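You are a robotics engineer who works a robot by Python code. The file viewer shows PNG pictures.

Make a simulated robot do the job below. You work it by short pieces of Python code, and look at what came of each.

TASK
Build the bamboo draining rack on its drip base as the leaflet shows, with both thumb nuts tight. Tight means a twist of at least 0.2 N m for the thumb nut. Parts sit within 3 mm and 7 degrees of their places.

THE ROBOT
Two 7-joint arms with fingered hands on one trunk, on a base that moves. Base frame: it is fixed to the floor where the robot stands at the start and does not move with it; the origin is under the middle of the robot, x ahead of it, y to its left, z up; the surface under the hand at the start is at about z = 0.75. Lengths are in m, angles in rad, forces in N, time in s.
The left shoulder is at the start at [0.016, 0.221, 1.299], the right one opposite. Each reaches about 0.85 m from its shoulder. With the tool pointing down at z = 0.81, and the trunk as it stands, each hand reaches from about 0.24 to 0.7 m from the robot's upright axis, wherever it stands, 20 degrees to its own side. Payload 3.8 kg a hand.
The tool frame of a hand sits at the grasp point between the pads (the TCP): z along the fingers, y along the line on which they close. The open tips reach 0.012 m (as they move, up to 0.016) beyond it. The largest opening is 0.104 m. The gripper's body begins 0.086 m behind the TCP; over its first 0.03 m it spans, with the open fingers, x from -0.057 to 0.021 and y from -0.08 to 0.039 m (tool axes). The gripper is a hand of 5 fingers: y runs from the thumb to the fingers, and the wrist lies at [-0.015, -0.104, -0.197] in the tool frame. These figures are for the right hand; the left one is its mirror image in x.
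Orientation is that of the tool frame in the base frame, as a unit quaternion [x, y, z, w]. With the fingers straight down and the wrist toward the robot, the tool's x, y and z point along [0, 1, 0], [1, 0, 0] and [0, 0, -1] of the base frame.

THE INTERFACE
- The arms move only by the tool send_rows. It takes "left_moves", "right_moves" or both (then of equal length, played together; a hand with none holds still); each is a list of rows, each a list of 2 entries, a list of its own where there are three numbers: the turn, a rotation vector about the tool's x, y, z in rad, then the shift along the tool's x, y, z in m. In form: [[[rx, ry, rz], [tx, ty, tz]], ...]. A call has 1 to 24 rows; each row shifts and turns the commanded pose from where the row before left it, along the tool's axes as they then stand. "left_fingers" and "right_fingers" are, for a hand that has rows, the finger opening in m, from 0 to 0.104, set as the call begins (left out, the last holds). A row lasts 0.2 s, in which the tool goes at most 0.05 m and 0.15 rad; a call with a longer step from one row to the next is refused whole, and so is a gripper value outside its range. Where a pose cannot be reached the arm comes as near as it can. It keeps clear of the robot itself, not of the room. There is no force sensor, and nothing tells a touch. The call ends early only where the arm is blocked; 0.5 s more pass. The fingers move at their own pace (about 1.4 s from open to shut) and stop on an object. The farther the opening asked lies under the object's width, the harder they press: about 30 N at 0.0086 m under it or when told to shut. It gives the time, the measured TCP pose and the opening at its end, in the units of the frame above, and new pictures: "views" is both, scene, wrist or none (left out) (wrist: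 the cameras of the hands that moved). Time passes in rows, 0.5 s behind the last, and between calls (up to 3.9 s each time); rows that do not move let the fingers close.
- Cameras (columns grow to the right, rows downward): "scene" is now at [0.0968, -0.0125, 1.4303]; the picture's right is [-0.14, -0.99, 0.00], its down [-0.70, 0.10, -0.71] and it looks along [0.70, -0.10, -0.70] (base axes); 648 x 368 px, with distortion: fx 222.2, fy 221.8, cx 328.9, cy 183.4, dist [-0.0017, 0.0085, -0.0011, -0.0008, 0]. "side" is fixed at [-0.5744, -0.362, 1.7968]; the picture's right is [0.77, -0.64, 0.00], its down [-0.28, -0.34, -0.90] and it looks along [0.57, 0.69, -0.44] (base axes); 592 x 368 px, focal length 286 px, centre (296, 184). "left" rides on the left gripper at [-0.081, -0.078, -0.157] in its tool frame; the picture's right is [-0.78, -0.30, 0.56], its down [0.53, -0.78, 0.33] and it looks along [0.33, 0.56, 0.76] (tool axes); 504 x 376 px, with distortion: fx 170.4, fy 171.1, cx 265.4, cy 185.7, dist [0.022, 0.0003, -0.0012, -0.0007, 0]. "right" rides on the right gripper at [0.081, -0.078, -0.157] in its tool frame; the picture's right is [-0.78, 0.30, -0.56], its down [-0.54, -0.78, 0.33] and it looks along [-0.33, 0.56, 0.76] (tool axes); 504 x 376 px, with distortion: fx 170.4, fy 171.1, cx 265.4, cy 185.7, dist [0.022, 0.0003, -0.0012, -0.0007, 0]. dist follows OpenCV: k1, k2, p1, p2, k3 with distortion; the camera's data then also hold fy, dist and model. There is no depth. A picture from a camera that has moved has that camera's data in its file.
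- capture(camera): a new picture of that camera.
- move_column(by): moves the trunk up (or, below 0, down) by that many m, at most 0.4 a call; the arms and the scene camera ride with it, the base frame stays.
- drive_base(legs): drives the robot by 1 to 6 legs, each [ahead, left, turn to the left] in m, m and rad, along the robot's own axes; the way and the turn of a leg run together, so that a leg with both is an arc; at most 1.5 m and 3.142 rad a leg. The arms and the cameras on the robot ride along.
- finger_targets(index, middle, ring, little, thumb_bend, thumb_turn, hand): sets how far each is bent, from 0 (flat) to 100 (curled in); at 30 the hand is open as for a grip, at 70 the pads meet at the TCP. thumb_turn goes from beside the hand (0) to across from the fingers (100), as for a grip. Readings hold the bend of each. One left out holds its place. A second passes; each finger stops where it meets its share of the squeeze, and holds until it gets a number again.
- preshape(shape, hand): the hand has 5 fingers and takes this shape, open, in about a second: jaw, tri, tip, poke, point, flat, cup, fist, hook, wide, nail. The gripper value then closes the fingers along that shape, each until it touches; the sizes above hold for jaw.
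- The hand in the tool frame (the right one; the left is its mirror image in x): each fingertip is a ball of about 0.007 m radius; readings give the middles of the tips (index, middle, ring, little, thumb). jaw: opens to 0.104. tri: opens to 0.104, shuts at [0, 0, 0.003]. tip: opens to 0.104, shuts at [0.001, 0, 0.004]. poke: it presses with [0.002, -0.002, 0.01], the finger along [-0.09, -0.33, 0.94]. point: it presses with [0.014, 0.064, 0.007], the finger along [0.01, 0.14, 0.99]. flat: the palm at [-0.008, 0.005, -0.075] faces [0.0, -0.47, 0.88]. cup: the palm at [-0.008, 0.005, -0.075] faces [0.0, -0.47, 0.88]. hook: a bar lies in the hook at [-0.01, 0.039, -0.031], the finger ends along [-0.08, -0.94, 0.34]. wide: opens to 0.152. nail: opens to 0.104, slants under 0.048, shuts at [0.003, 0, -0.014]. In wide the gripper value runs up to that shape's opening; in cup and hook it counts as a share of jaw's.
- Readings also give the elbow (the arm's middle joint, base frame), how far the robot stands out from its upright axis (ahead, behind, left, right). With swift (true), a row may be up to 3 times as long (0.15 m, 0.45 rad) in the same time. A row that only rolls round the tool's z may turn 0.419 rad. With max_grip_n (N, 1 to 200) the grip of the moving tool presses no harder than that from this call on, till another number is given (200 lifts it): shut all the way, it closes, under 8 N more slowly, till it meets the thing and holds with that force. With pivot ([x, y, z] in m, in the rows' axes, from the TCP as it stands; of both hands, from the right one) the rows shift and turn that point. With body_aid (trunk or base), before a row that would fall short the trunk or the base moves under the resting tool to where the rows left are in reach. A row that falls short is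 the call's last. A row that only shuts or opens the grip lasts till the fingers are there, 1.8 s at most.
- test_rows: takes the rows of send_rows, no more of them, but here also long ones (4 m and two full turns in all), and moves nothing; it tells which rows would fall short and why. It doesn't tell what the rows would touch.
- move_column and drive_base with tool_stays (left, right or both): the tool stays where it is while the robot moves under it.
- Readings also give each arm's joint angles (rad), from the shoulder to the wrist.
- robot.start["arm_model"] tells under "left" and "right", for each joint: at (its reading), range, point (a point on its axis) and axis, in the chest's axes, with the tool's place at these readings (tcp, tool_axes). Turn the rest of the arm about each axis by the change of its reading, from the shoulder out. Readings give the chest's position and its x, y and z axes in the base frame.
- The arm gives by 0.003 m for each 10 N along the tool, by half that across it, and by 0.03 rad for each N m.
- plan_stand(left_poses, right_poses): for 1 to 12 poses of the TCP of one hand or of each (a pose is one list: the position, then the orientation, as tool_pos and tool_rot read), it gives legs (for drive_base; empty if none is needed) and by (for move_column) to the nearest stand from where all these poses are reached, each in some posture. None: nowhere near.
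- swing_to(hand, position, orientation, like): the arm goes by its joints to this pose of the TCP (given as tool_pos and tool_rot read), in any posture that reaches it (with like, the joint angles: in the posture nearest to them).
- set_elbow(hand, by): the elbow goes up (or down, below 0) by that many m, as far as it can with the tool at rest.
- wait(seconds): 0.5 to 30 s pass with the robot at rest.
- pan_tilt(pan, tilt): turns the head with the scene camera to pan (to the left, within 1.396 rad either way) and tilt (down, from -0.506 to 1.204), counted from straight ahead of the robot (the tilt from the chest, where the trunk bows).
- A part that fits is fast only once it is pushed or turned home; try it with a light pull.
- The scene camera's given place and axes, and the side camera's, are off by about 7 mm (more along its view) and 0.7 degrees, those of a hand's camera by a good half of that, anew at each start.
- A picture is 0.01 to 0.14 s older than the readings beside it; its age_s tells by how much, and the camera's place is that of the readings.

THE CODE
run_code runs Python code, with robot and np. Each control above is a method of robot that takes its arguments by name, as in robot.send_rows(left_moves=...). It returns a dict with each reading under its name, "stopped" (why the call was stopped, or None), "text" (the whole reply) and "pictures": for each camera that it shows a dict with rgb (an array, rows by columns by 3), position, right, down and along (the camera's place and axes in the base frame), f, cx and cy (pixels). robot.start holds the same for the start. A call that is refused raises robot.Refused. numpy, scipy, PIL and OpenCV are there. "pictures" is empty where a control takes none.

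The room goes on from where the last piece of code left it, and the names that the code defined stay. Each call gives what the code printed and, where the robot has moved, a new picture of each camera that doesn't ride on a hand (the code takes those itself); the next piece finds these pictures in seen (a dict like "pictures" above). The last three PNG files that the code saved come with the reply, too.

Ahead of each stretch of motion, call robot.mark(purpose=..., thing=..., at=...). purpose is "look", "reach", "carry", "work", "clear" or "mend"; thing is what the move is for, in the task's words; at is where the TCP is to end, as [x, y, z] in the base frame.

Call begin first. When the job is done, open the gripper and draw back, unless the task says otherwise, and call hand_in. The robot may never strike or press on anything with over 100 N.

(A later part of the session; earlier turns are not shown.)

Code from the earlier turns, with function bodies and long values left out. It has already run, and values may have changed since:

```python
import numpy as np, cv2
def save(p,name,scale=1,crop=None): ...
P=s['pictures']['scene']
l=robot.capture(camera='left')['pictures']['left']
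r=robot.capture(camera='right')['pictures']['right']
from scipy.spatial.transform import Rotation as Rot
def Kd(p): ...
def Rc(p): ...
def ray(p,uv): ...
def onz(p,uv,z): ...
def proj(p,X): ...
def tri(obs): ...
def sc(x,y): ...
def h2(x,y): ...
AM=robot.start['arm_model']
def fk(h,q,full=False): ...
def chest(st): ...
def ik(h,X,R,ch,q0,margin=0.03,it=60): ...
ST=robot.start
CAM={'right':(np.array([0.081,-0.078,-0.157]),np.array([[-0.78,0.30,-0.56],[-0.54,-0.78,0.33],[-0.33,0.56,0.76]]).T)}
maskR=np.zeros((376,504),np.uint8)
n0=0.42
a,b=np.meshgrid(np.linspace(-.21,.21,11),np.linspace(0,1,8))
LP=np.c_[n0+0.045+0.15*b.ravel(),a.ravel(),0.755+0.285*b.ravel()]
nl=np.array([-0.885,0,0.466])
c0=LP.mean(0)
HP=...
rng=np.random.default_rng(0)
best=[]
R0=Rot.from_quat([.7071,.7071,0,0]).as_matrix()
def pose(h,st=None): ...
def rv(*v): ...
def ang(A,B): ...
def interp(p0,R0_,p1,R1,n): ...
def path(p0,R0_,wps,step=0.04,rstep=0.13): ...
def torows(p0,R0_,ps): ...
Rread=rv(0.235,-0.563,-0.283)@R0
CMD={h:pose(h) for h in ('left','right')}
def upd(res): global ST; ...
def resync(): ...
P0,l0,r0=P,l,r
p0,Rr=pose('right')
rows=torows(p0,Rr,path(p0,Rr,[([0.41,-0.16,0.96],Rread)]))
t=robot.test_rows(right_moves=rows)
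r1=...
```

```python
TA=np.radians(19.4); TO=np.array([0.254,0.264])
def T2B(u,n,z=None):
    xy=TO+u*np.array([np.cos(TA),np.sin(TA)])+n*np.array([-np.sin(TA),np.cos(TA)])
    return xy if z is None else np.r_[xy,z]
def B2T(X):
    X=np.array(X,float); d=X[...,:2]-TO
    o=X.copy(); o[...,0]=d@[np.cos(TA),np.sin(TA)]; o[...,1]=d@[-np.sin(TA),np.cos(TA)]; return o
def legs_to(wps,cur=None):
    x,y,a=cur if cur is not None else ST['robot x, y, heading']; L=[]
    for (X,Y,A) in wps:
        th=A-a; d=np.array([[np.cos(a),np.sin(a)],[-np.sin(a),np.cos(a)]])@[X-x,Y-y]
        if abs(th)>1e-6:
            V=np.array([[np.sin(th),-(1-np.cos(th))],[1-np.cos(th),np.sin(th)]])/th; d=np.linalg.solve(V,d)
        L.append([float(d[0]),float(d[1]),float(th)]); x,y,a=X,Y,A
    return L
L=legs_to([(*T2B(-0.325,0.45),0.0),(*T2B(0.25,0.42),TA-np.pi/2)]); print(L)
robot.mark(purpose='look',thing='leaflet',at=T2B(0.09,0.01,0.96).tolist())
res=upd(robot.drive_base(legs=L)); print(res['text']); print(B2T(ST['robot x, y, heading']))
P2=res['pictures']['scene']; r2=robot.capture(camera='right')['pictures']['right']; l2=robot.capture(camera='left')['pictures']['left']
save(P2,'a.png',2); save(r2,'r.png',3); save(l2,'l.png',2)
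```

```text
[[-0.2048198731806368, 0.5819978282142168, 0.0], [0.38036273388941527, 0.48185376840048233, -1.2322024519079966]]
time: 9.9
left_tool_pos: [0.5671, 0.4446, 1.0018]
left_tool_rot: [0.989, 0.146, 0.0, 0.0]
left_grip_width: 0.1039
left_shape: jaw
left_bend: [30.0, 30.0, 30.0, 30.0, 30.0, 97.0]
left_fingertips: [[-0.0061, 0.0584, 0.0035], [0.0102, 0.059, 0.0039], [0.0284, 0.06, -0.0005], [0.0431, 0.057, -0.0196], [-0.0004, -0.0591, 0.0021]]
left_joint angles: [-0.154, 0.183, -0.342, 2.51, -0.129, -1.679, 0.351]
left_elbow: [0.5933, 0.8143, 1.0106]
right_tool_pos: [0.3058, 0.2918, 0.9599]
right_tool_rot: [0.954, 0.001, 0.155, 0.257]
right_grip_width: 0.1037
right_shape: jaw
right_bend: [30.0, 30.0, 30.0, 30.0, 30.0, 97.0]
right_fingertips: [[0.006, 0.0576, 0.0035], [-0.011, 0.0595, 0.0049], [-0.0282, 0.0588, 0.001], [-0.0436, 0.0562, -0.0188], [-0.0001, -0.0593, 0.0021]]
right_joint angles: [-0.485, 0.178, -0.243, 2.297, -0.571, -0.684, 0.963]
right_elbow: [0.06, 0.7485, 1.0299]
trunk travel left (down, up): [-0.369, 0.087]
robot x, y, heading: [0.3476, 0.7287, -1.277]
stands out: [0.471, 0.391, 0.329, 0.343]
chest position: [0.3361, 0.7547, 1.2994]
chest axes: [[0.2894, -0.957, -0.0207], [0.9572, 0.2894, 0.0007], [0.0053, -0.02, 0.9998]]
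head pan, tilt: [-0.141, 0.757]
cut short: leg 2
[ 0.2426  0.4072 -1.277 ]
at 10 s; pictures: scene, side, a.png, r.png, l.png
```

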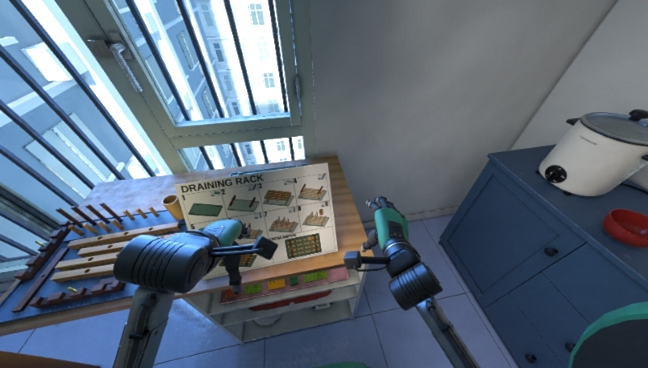

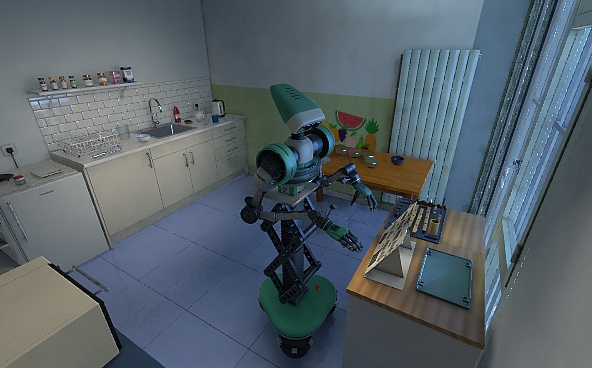

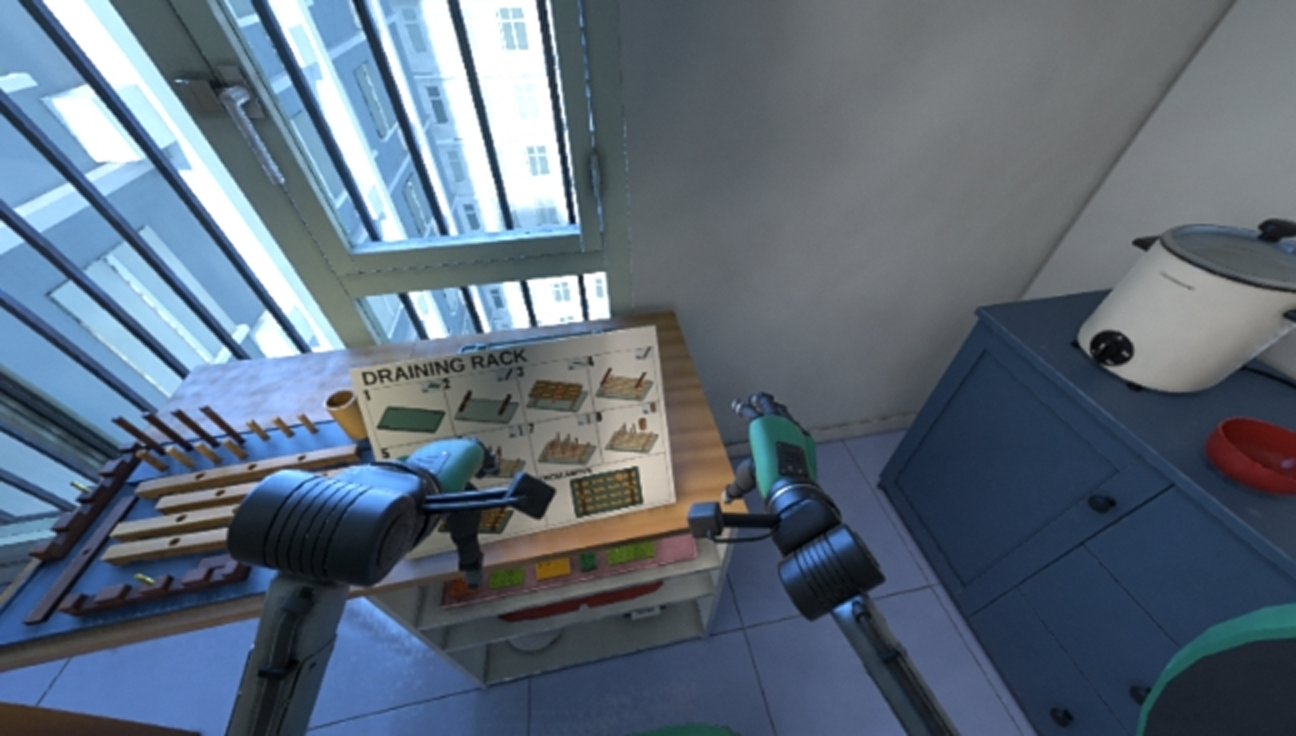

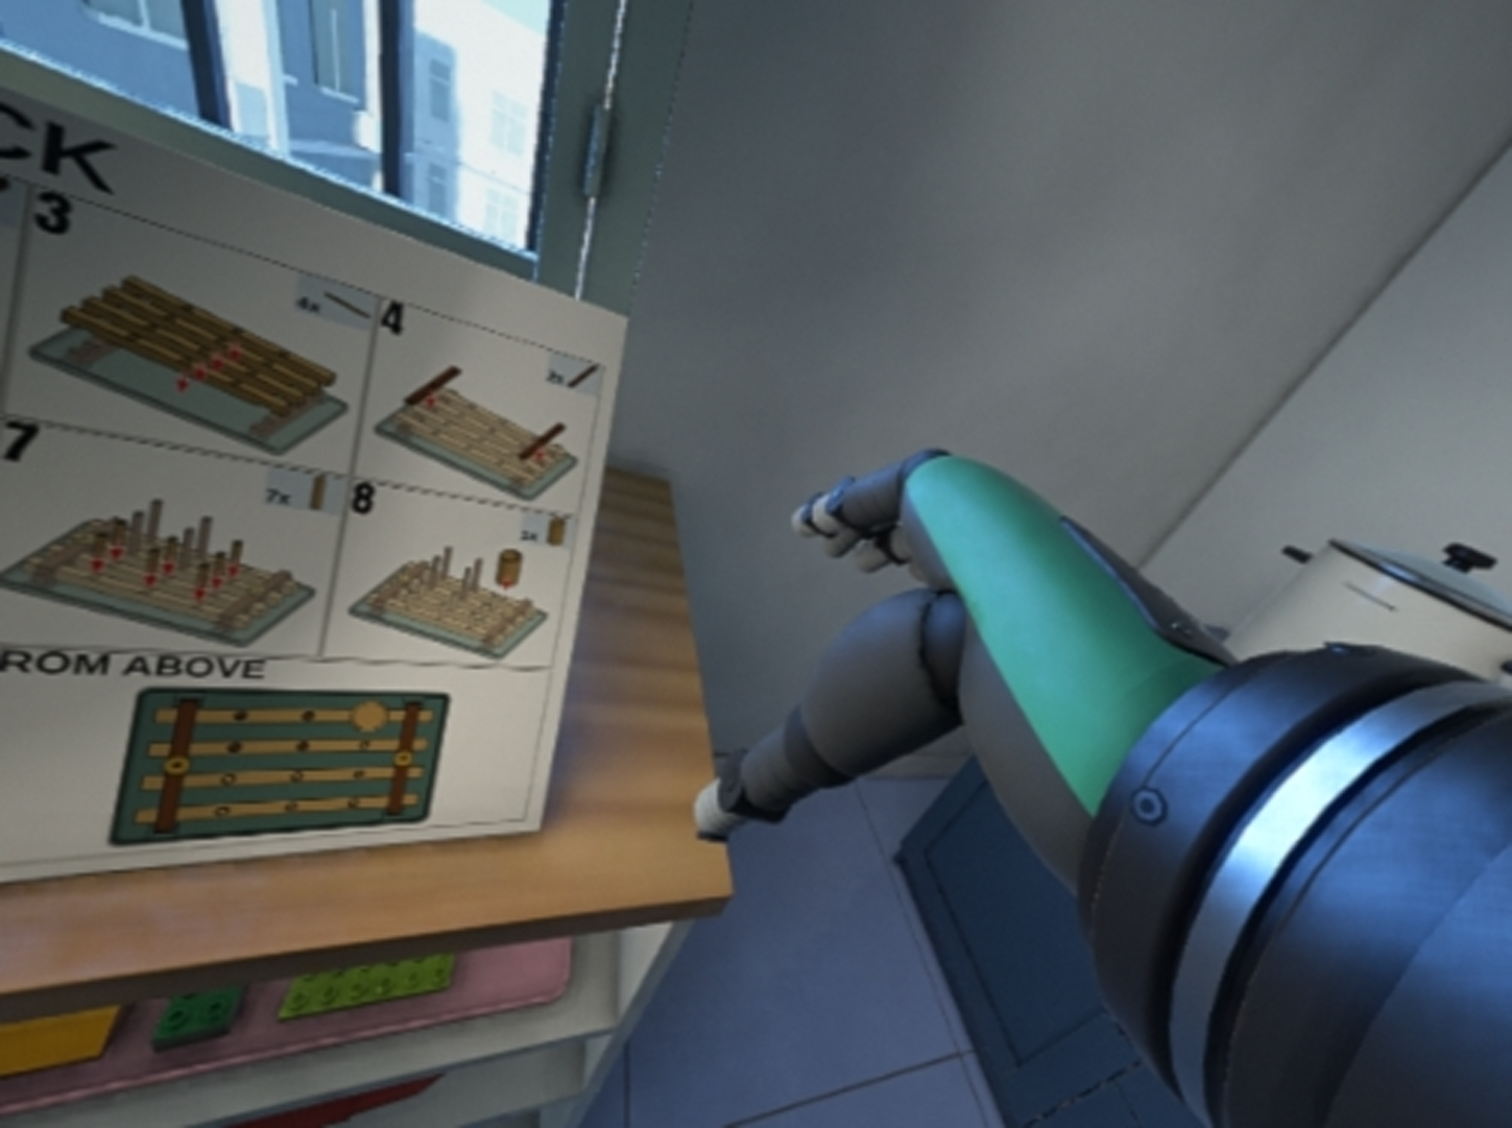

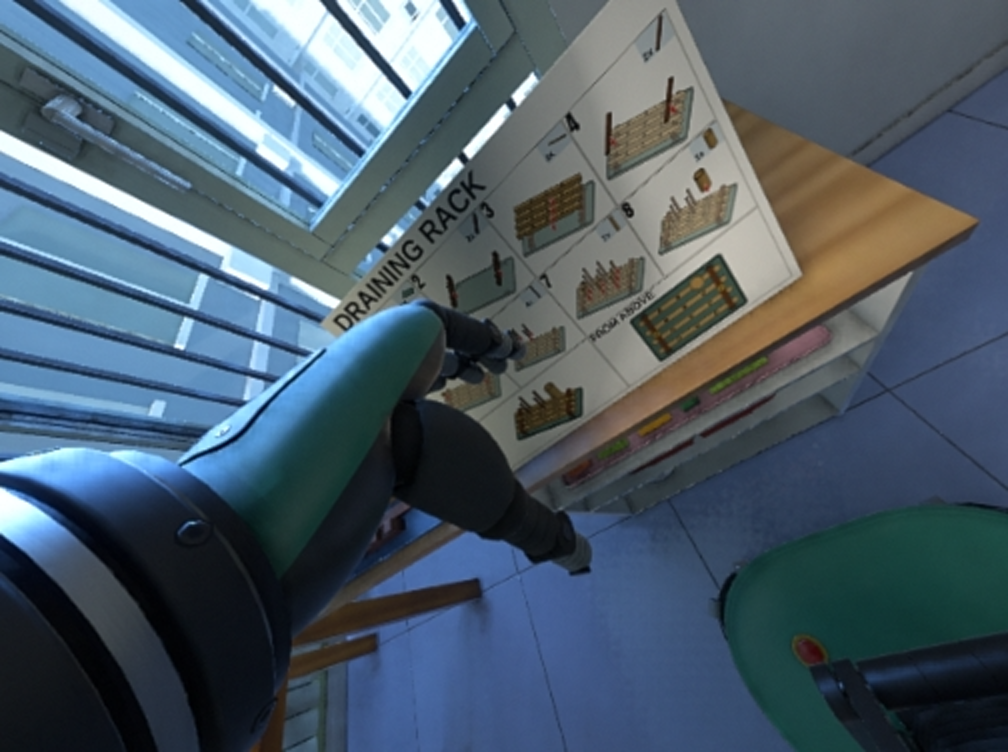

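```python
print({k:v for k,v in res.items() if k in('stopped','cut short')})
def h3(x,y): return ((x+.5)/3-.5,(y+.5)/3-.5)
TR,_=tri([(P2,h2(655,325)),(r2,h3(628,317))]);print(B2T(TR),_)
BR,_=tri([(P2,h2(676,502)),(r2,h3(541,830)),(l2,h2(802,275))]);print(B2T(BR),_)
TL,_=tri([(P2,h2(350,368)),(l2,h2(322,322)),(P0,sc(227,174))]);print(B2T(TL),_)
print(np.linalg.norm(TR-BR),np.linalg.norm(TR-TL))
print('corner',B2T(tri([(P2,h2(748,505)),(r2,h3(732,894)),(l2,h2(979,222))])[0]))
def rect(p,O,A,B,w,h,interp=cv2.INTER_LANCZOS4):
    a,b=np.meshgrid((np.arange(w)+.5)/w,(np.arange(h)+.5)/h)
    X=O+a.reshape(-1,1)*A+b.reshape(-1,1)*B
    uv=projf(p,X).astype(np.float32)
    return cv2.remap(p['rgb'],uv[:,0].reshape(h,w),uv[:,1].reshape(h,w),interp)
def projf(p,X):
    K,d=Kd(p); c=(np.array(X,float).reshape(-1,3)-np.array(p['position']))@Rc(p)
    z=np.maximum(c[:,2],1e-3); x=c[:,0]/z;y=c[:,1]/z;r2_=x*x+y*y
    k=1+d[0]*r2_+d[1]*r2_**2+d[4]*r2_**3
    xd=x*k+2*d[2]*x*y+d[3]*(r2_+2*x*x); yd=y*k+d[2]*(r2_+2*y*y)+2*d[3]*x*y
    return np.c_[K[0,0]*xd+K[0,2],K[1,1]*yd+K[1,2]]
im=rect(r2,TL+(TR-TL)*0.45,(TR-TL)*0.57,BR-TR,1000,1300)
im=np.clip((im/255.)**0.8*1.4*255,0,255).astype(np.uint8)
save(im,'a.png')
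save(P2,'b.png',6,(0,185,200,335))
```

```text
{'stopped': None, 'cut short': 'leg 2'}
[ 0.1316 -0.1799  1.0199] [array([ 0.3, -0.1]), array([-0.5, -0.1])]
[ 0.1259 -0.0296  0.7797] [array([ 0.1, -1.3]), array([-1.4,  2.8]), array([ 0.2, -0.1])]
[ 0.5389 -0.1738  1.0146] [array([ 2.5, -1.1]), array([1.6, 2.9]), array([-0.4, -1.6])]
0.2833593990915363 0.4073934899212288
corner [0.021  0.0087 0.781 ]
at 10 s; pictures: a.png, b.png
```

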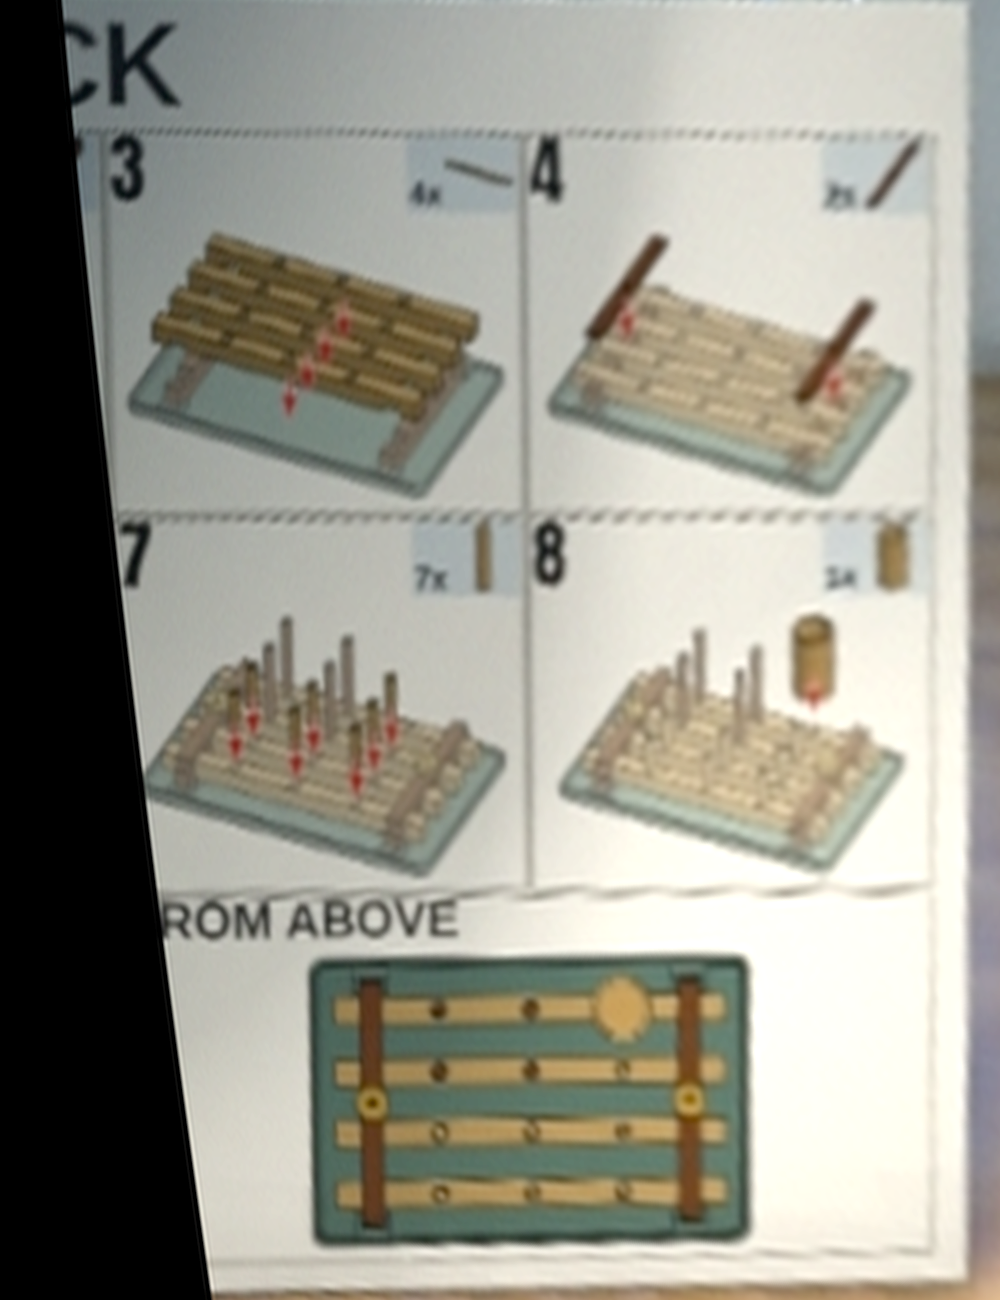

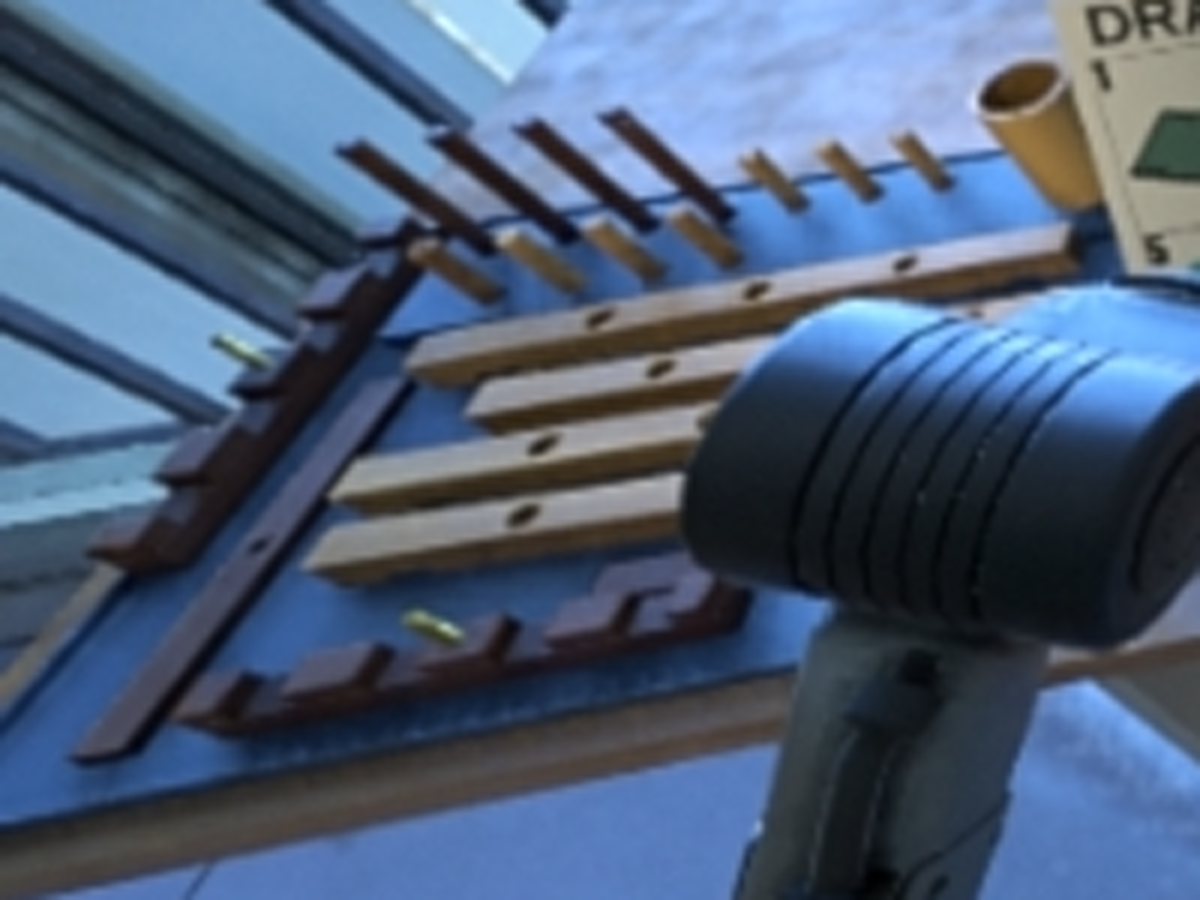

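```python
L=legs_to([(*T2B(0.46,0.41),TA-np.pi/2)]); print(L)
robot.mark(purpose='look',thing='leaflet',at=T2B(0.30,0.0,0.96).tolist())
res=upd(robot.drive_base(legs=L)); print(res.get('cut short'),res['stands out']); print(B2T(ST['robot x, y, heading']))
P3=res['pictures']['scene']; r3=robot.capture(camera='right')['pictures']['right']; l3=robot.capture(camera='left')['pictures']['left']
im=rect(r3,TL-(TR-TL)*0.03,(TR-TL)*0.75,BR-TR,1300,1300)
im=np.clip((im/255.)**0.8*1.3*255,0,255).astype(np.uint8)
save(im,'r.png'); save(P3,'a.png',2); save(l3,'l.png',2)
```

```text
[[-0.007642825698687659, 0.21726057979727137, 0.044797548092003314]]
None [0.472, 0.391, 0.36, 0.348]
[ 0.4565  0.4132 -1.241 ]
at 12 s; pictures: scene, side, r.png, a.png, l.png
```

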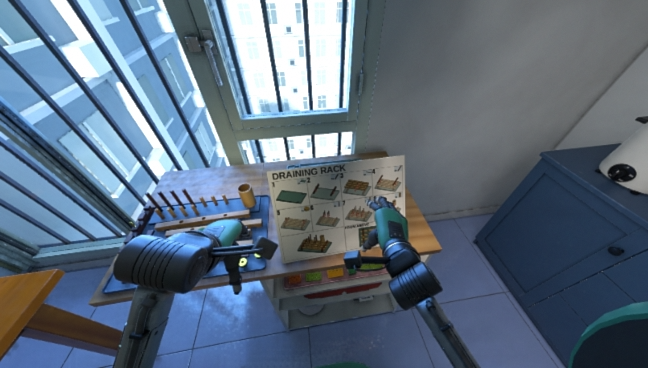

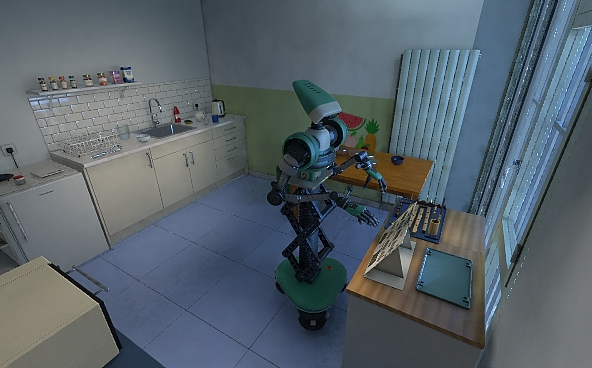

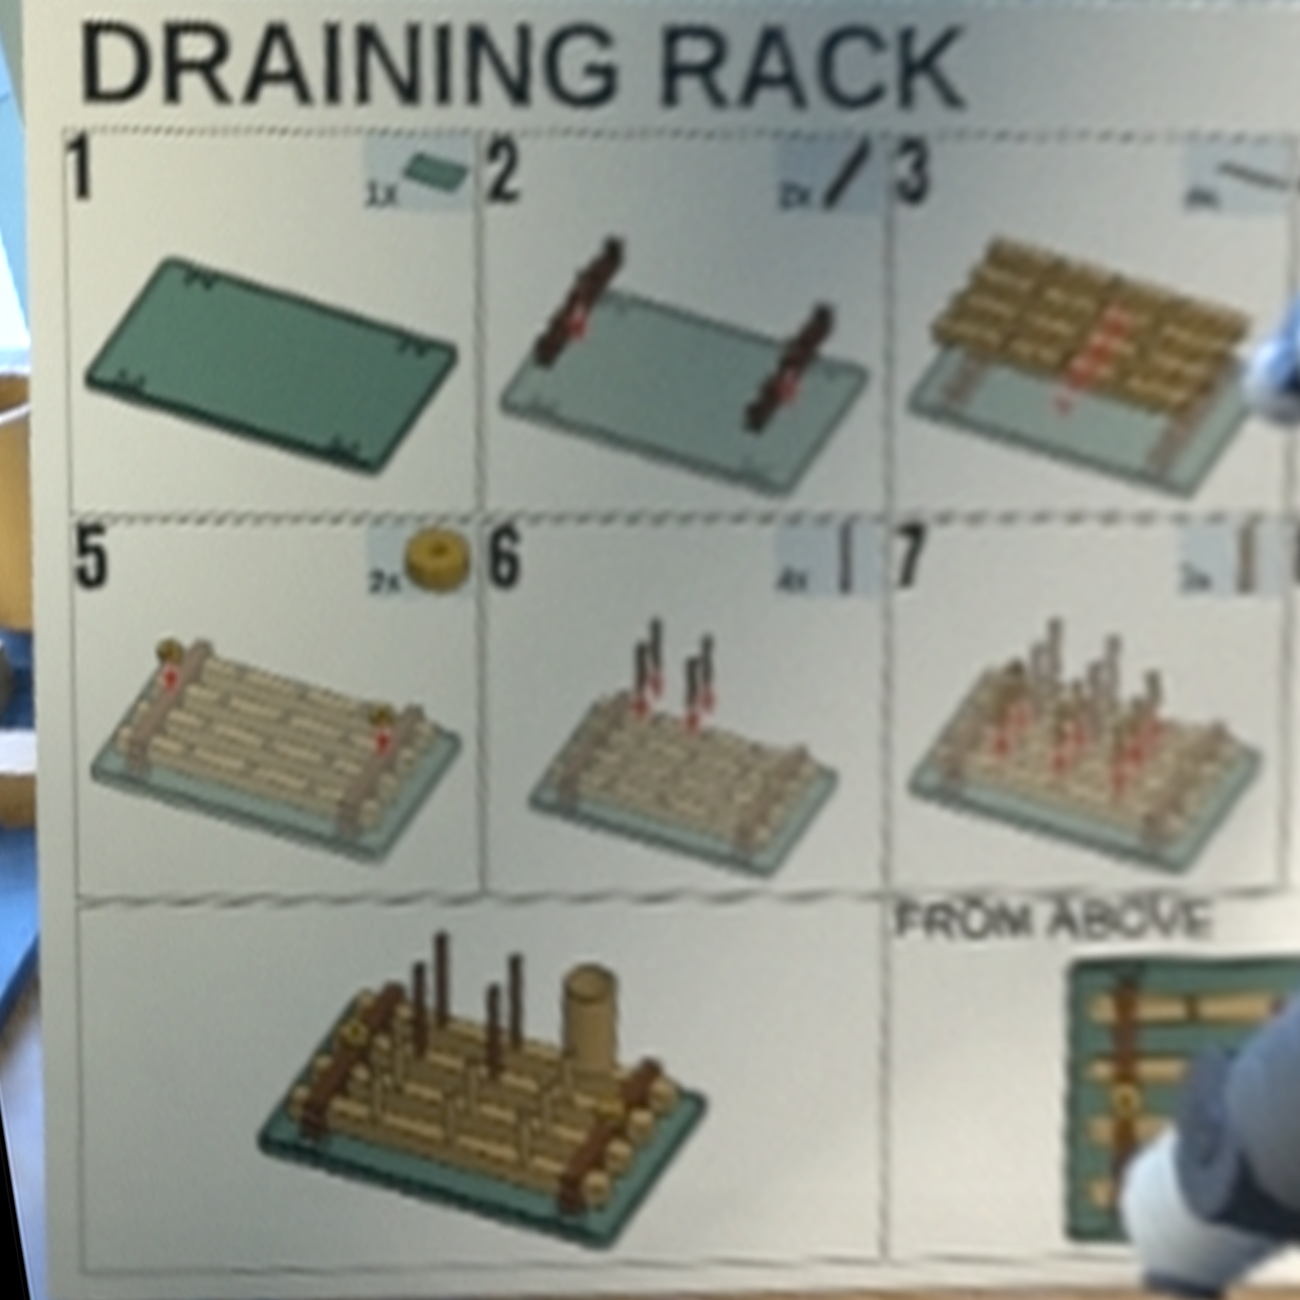

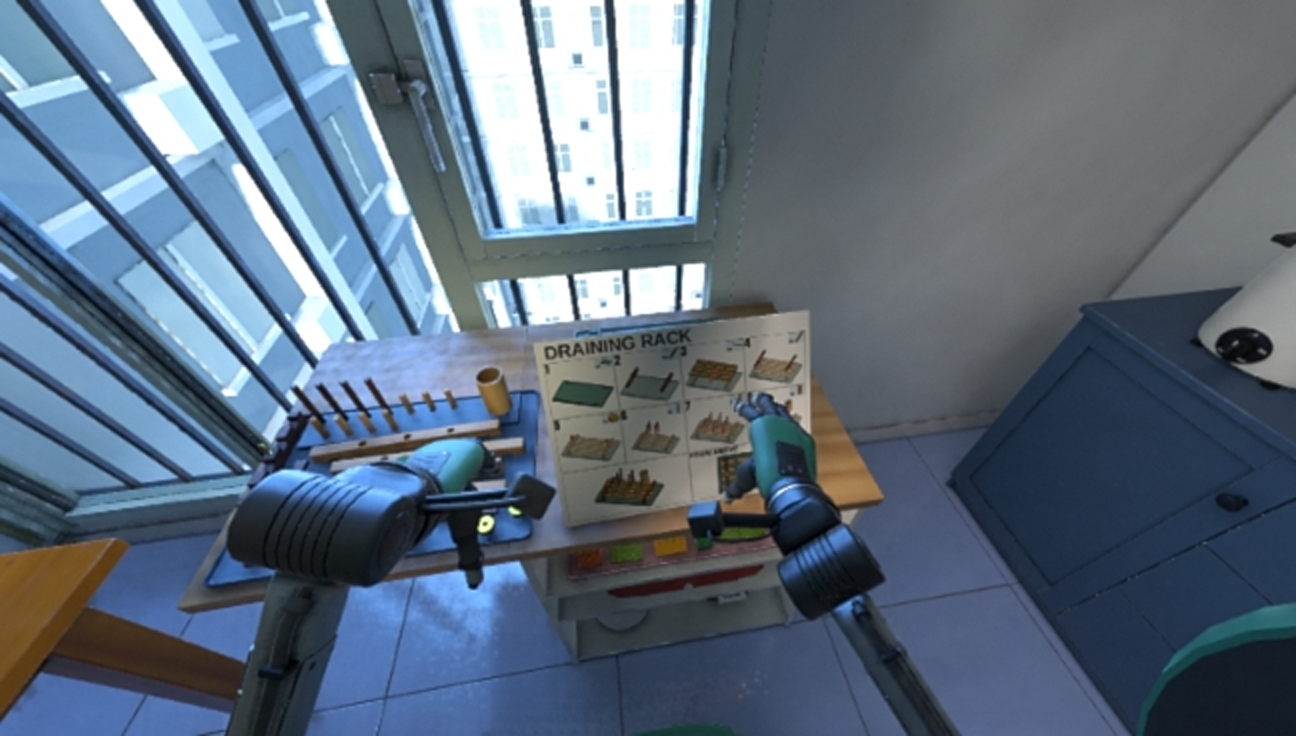

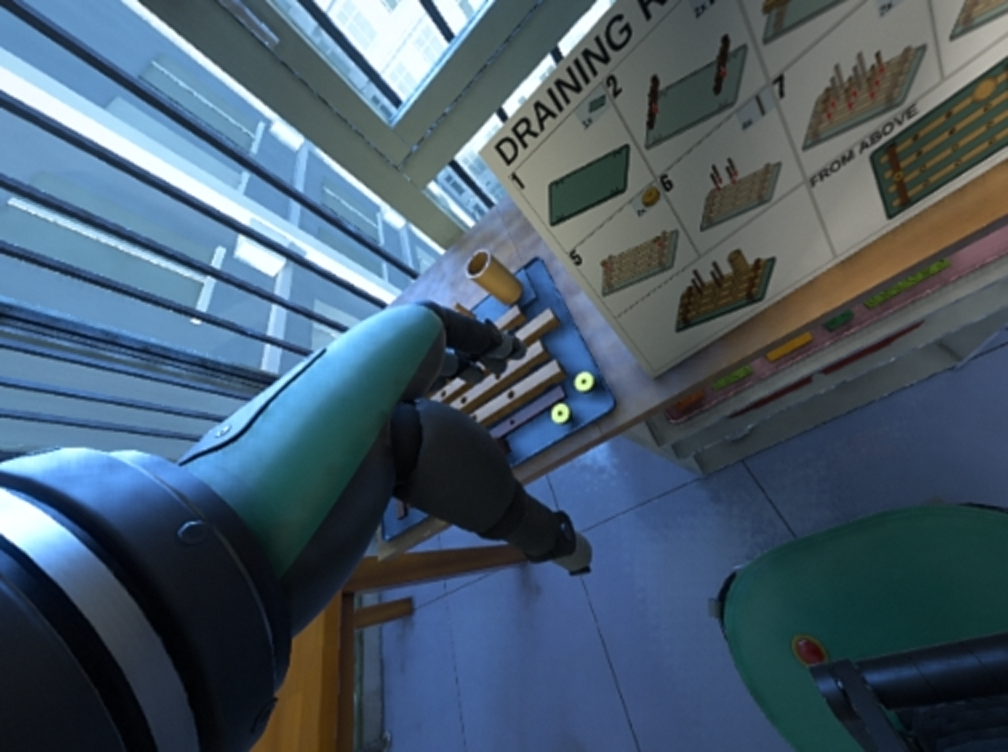

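```python
def Rz(a): return rv(0,0,a)
hd=ST['robot x, y, heading'][2]; bx=np.array(ST['robot x, y, heading'][:2])
def rob(x,y,z): return np.r_[bx+Rz(hd)[:2,:2]@[x,y],z]
p0,Rr=pose('right')
for x in (0.66,0.70,0.74,0.78,0.82,0.88,0.95):
    X=rob(x,-0.22,0.80); R_=Rz(hd)@R0
    t=robot.test_rows(right_moves=torows(p0,Rr,[(X,R_)])); print(x,t['text'].split('\n')[0][:330])
for (u,n) in ((0.19,-0.4),(0.46,-0.4),(0.8,-0.5)):
  for yaw in (TA,TA-np.pi/2):
    ps=robot.plan_stand(right_poses=[[*T2B(u,n,0.80),*Rot.from_matrix(Rz(yaw)@R0).as_quat()]]); print(u,n,yaw,ps['text'])
save(robot.capture(camera='side')['pictures']['side'],'s.png',4,(240,70,500,368))
```

```text
0.66 every row is in reach
0.7 right hand would fall short: row 1 (row 1: the arm is stretched; short by 0.024 m and 0.052 rad; the last pose is in reach with the trunk moved by -0.15 m; with body_aid the robot looks for a place from which the rows are in reach)
0.74 right hand would fall short: row 1 (row 1: the arm is stretched; short by 0.054 m and 0.105 rad; the last pose is in reach with the trunk moved by -0.2 m; with body_aid the robot looks for a place from which the rows are in reach)
0.78 right hand would fall short: row 1 (row 1: the arm is stretched; short by 0.088 m and 0.14 rad; the last pose is in reach with the trunk moved by -0.3 m; with body_aid the robot looks for a place from which the rows are in reach)
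0.82 right hand would fall short: row 1 (row 1: the arm is stretched; short by 0.119 m and 0.192 rad; the last pose is in reach with the trunk moved by -0.25 m; with body_aid the robot looks for a place from which the rows are in reach)
0.88 right hand would fall short: row 1 (row 1: the arm is stretched; short by 0.17 m and 0.227 rad; no clear posture reaches the last pose from here; it does with the base 0.1 m ahead and 0.0 to the left and the trunk moved by -0.3; with body_aid the robot looks for a place from which the rows are in reach)
0.95 right hand would fall short: row 1 (row 1: the arm is stretched; short by 0.233 m and 0.279 rad; no clear posture reaches the last pose from here; it does with the base 0.2 m ahead and 0.0 to the left and the trunk moved by -0.3; with body_aid the robot looks for a place from which the rows are in reach)
0.19 -0.4 0.3385938748868999 legs: [[0.15, -0.15, 0.0], [0.0, 0.0, 0.262]]
by: -0.3
0.19 -0.4 -1.2322024519079966 legs: [[0.15, -0.075, 0.0]]
by: -0.2
0.46 -0.4 0.3385938748868999 legs: [[0.15, 0.0, 0.0], [0.0, 0.0, 0.262]]
by: -0.3
0.46 -0.4 -1.2322024519079966 legs: [[0.15, 0.0, 0.0]]
by: -0.3
0.8 -0.5 0.3385938748868999 legs: [[0.225, 0.45, 0.0], [0.0, 0.0, 0.524]]
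by: -0.3
0.8 -0.5 -1.2322024519079966 legs: [[0.225, 0.45, 0.0]]
by: -0.3
at 12 s; pictures: scene, side, s.png
```

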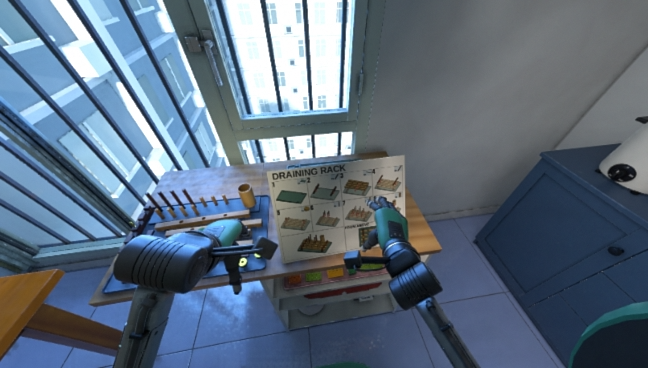

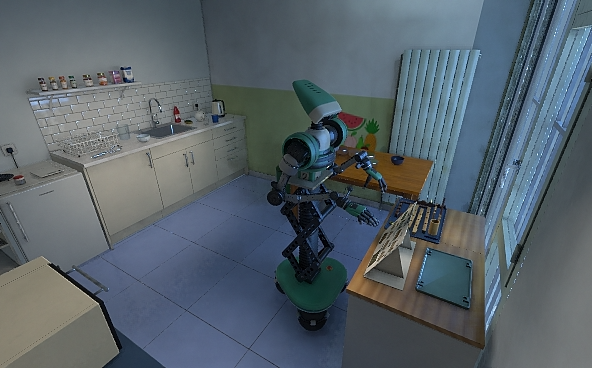

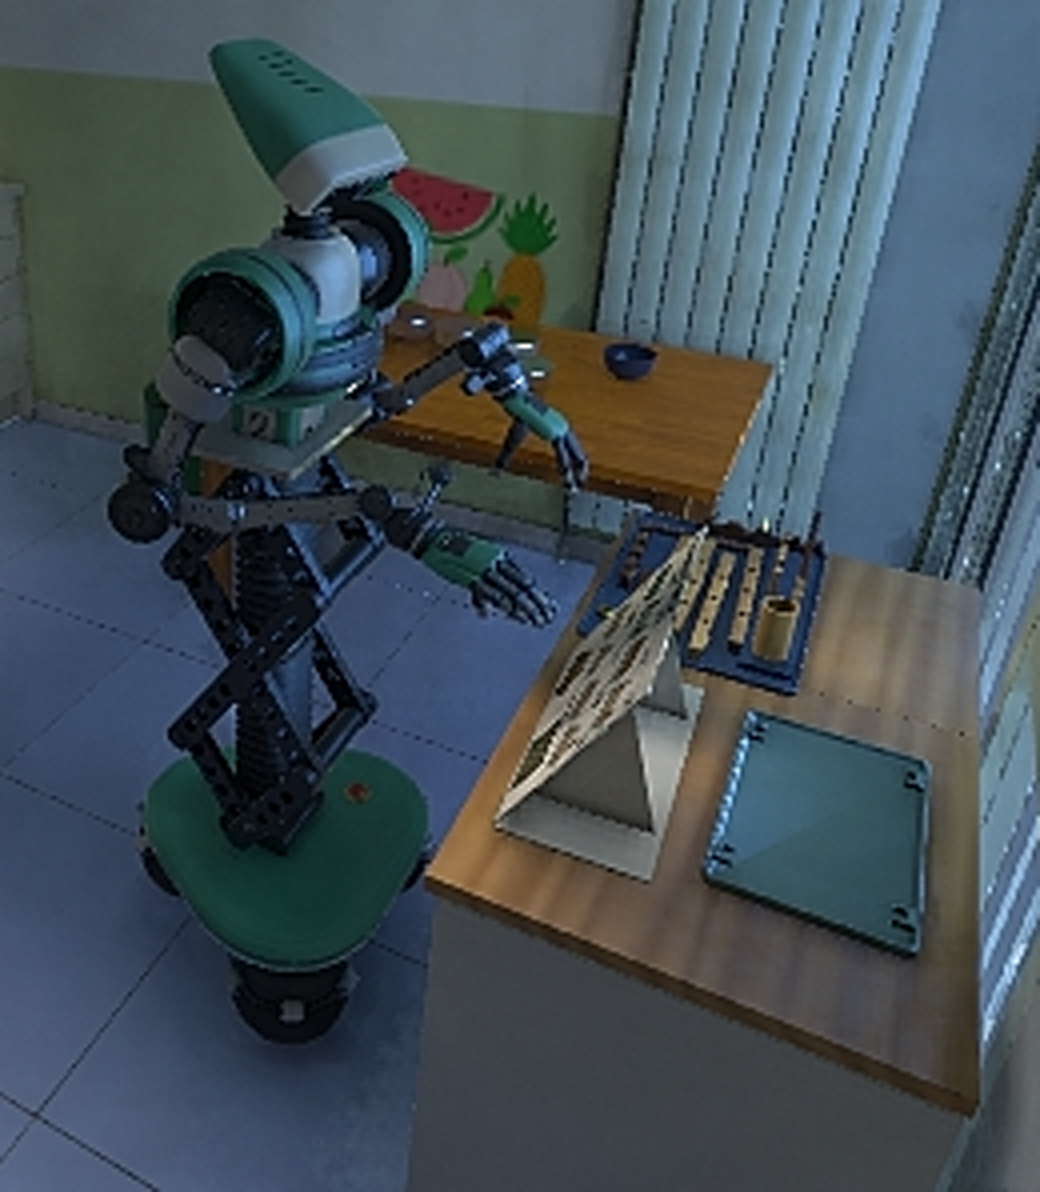

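```python
def stand_of(ps):
    x,y,a=ST['robot x, y, heading']
    for lg in ps['legs']:
        d=Rz(a)[:2,:2]@lg[:2]; x+=d[0];y+=d[1];a+=lg[2]
    return np.r_[B2T(np.array([x,y])),a-(TA-np.pi/2)]
for u in (0.3,0.7):
  for n in (-0.5,-0.58,-0.66,-0.74,-0.82,-1.0):
    try:
        ps=robot.plan_stand(right_poses=[[*T2B(u,n,0.85),*Rot.from_matrix(Rz(TA-np.pi/2)@R0).as_quat()]])
        print(u,n,ps['text'].replace('\n',' ')[:200], stand_of(ps) if ps.get('legs') is not None else None)
    except robot.Refused as e: print(u,n,e)
for z in (0.75,):
    print(B2T(onz(P3,[h2(178,608),h2(884,499),h2(772,303),h2(322,345),h2(537,391),h2(530,538),h2(205,588),h2(127,541)],z)))
    print(B2T(onz(r1,[h2(252,283),h2(160,505),h2(437,458),h2(375,316),h2(202,297),h2(536,568),h2(134,285),h2(28,584)],z)))
    print(B2T(onz(r0,[h2(322,101),h2(117,360),h2(390,409),h2(432,199),h2(258,112),h2(416,549),h2(199,64)],z)))
S3=robot.capture(camera='side')['pictures']['side']
im=np.clip((S3['rgb']/255.)**0.6*255,0,255).astype(np.uint8)
save(im,'s.png',6,(260,170,380,340))
```

```text
0.3 -0.5 legs: [[0.15, 0.0, 0.0], [0.0, 0.0, 0.262]] by: -0.3 [0.4552 0.2632 0.2532]
0.3 -0.58 legs: [[0.15, 0.0, 0.0], [0.0, 0.0, 0.262]] by: -0.3 [0.4552 0.2632 0.2532]
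0.3 -0.66 legs: [[0.675, -0.825, 0.0], [0.0, 0.0, 1.571]] by: -0.3 [-0.3744 -0.2545  1.5622]
0.3 -0.74 legs: [[0.675, -0.825, 0.0], [0.0, 0.0, 1.571]] by: -0.3 [-0.3744 -0.2545  1.5622]
0.3 -0.82 legs: None by: None None
0.3 -1.0 legs: None by: None None
0.7 -0.5 legs: [[0.225, 0.45, 0.0]] by: -0.3 [ 0.9045  0.1843 -0.0088]
0.7 -0.58 legs: [[0.225, 0.45, 0.0], [0.0, 0.0, 0.262]] by: -0.3 [0.9045 0.1843 0.2532]
0.7 -0.66 legs: [[0.225, 0.45, 0.0], [0.0, 0.0, 0.524]] by: -0.3 [0.9045 0.1843 0.5152]
0.7 -0.74 legs: None by: None None
0.7 -0.82 legs: None by: None None
0.7 -1.0 legs: None by: None None
[[ 1.071   0.0116  0.75  ]
 [ 0.0132  0.0031  0.75  ]
 [ 0.0199 -0.5523  0.75  ]
 [ 1.0895 -0.5465  0.75  ]
 [ 0.5992 -0.3312  0.75  ]
 [ 0.5961 -0.0159  0.75  ]
 [ 1.0504 -0.0112  0.75  ]
 [ 1.2038 -0.1052  0.75  ]]
[[ 0.6107 -0.3374  0.75  ]
 [ 0.1724 -0.2812  0.75  ]
 [ 0.1729 -0.5126  0.75  ]
 [ 0.5374 -0.5166  0.75  ]
 [ 0.5394 -0.2818  0.75  ]
 [ 0.0096 -0.5637  0.75  ]
 [ 0.5528 -0.2165  0.75  ]
 [ 0.129  -0.233   0.75  ]]
[[ 0.606  -0.3307  0.75  ]
 [ 0.164  -0.2787  0.75  ]
 [ 0.1646 -0.5061  0.75  ]
 [ 0.5304 -0.5066  0.75  ]
 [ 0.5227 -0.278   0.75  ]
 [ 0.0114 -0.5636  0.75  ]
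 [ 0.5489 -0.2142  0.75  ]]
at 12 s; pictures: scene, side, s.png
```

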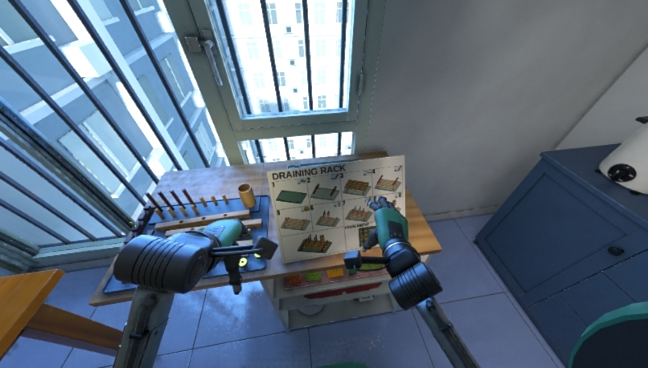

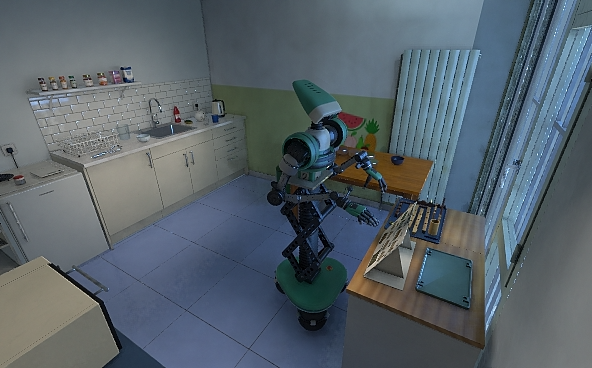

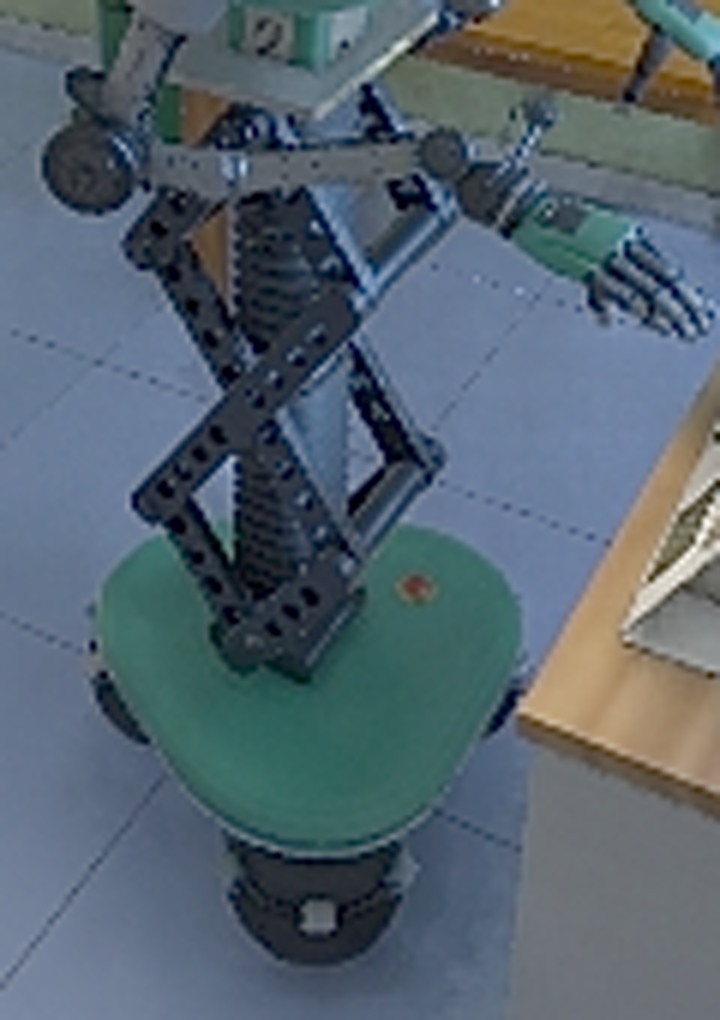

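```python
print('leg foot',B2T(onz(l2,[h2(480,580),h2(482,597),h2(378,635),h2(378,652)],0)))
print('shelf foot',B2T(onz(P3,[h2(578,660),h2(787,622)],0)),B2T(onz(l3,[h2(700,476)],0)))
print('window corner',B2T(tri([(P2,h2(350,251)),(P3,h2(482,238)),(P0,sc(605,72))])[0]),tri([(P2,h2(350,251)),(P3,h2(482,238)),(P0,sc(605,72))])[1])
X,e=tri([(P2,h2(581,232)),(P3,h2(697,224)),(r1,h2(535,290))]);print(B2T(X),e)
X,e=tri([(P2,h2(607,272)),(P3,h2(706,263))]);print(B2T(X),e)
X,e=tri([(P2,h2(278,183)),(P3,h2(440,172))]);print('handle end',B2T(X),e)
print('wall foot',B2T(onz(P3,[h2(860,445),h2(950,432),h2(100,540),h2(220,530)],0)))
print('robot base in robot frame')
x,y,a=robot.start['robot x, y, heading']
for z in (0.25,0.3): print(z,onz(l0,[h2(722,610),h2(740,570),h2(800,530),h2(870,510),h2(960,503),h2(730,680),h2(710,605)],z), onz(r0,[h2(0,598),h2(120,612),h2(200,645),h2(230,700),h2(250,680)],z))
im=np.clip((l3['rgb']/255.)**0.6*255,0,255).astype(np.uint8)
save(im,'l.png',4,(150,200,420,376))
```

```text
leg foot [[ 1.2905 -0.0666  0.    ]
 [ 1.2982 -0.0121  0.    ]
 [ 1.9083 -0.0695  0.    ]
 [ 1.9139 -0.0114  0.    ]]
shelf foot [[ 0.6151 -0.013   0.    ]
 [ 0.0146 -0.0184  0.    ]] [[ 0.6246 -0.0272  0.    ]]
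window corner [ 0.6856 -0.5969  0.9553] [array([0.9, 1.1]), array([0.4, 0.8]), array([ 0.2, -1.9])]
[ 0.2202 -0.5923  0.9641] [array([-0. , -0.5]), array([ 0. , -0.9]), array([-1.9,  1.9])]
[ 0.1678 -0.6773  0.8029] [array([-0. , -0.2]), array([0. , 0.2])]
handle end [ 0.7069 -0.5369  1.1216] [array([0.1, 0.3]), array([-0.1, -0.3])]
wall foot [[-0.4844 -0.572   0.    ]
 [-0.8689 -0.5783  0.    ]
 [ 2.1263 -0.5878  0.    ]
 [ 1.7768 -0.5639  0.    ]]
robot base in robot frame
0.25 [[ 0.1613  0.2428  0.25  ]
 [ 0.2124  0.1719  0.25  ]
 [ 0.2413  0.0347  0.25  ]
 [ 0.2352 -0.081   0.25  ]
 [ 0.2059 -0.1881  0.25  ]
 [ 0.0621  0.2915  0.25  ]
 [ 0.1743  0.26    0.25  ]] [[ 0.2371  0.1183  0.25  ]
 [ 0.2497 -0.0118  0.25  ]
 [ 0.2325 -0.1396  0.25  ]
 [ 0.1762 -0.2303  0.25  ]
 [ 0.2038 -0.2416  0.25  ]]
0.3 [[ 0.1668  0.2323  0.3   ]
 [ 0.2151  0.1654  0.3   ]
 [ 0.2424  0.0356  0.3   ]
 [ 0.2367 -0.0737  0.3   ]
 [ 0.209  -0.1749  0.3   ]
 [ 0.073   0.2783  0.3   ]
 [ 0.1791  0.2486  0.3   ]] [[ 0.2474  0.1051  0.3   ]
 [ 0.2594 -0.0181  0.3   ]
 [ 0.2431 -0.139   0.3   ]
 [ 0.1898 -0.2248  0.3   ]
 [ 0.2159 -0.2355  0.3   ]]
at 12 s; pictures: l.png
```

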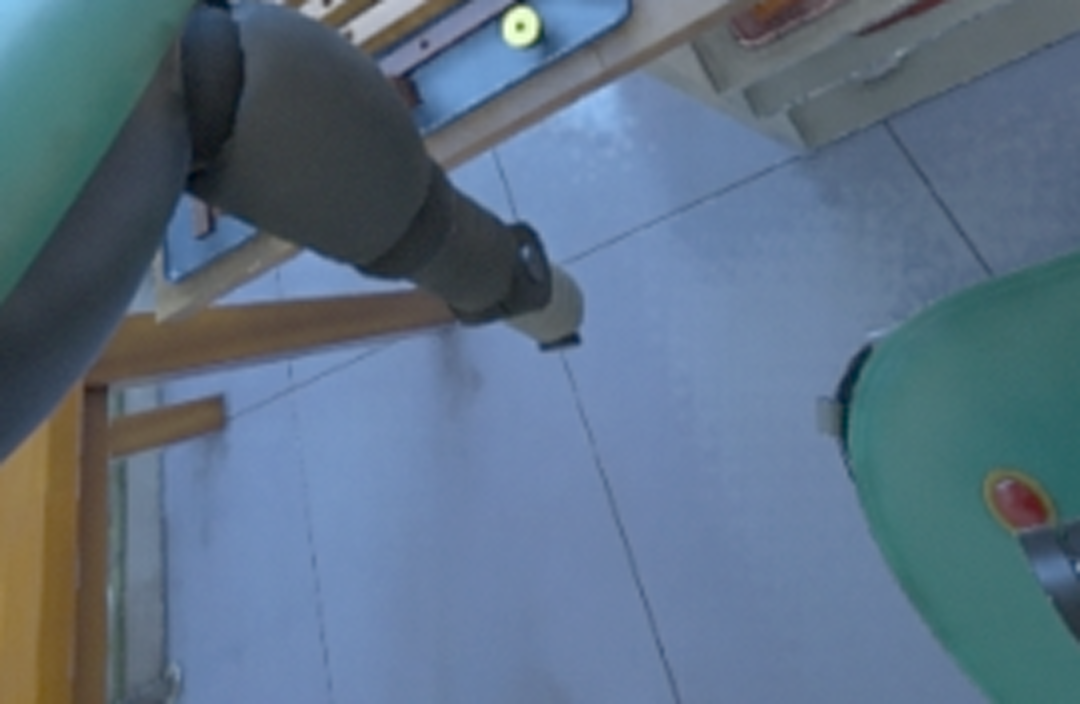

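```python
OBS={'P0':P0,'l0':l0,'r0':r0,'r1':r1,'P2':P2,'l2':l2,'r2':r2,'P3':P3,'l3':l3,'r3':r3}
for k in OBS: OBS[k]['cam']={'P':'scene','l':'left','r':'right'}[k[0]]
def cap(cam,name=None):
    p=robot.capture(camera=cam)['pictures'][cam]; p['cam']=cam; p['st']=dict(ST)
    if name: OBS[name]=p
    return p
def bright(p,g=0.7,k=1.0):
    im=p['rgb'] if isinstance(p,dict) else p
    return np.clip((im/255.)**g*k*255,0,255).astype(np.uint8)
L=legs_to([(*T2B(0.85,0.39),TA-np.pi/2)]); print(L)
robot.mark(purpose='reach',thing='drip base',at=T2B(0.69,-0.02,0.96).tolist())
res=upd(robot.drive_base(legs=L)); print(res.get('cut short'),res['stands out']); print(B2T(ST['robot x, y, heading']))
res=upd(robot.pan_tilt(pan=0.0,tilt=1.0))
P4=cap('scene','P4'); r4=cap('right','r4'); l4=cap('left','l4')
save(P4,'a.png',2); save(r4,'r.png',3); save(l4,'l.png',2)
```

```text
[[0.021506728257680206, 0.3936204377275478, 0.008797548092003504]]
None [0.472, 0.387, 0.341, 0.358]
[ 0.8415  0.3925 -1.22  ]
at 16 s; pictures: scene, side, a.png, r.png, l.png
```

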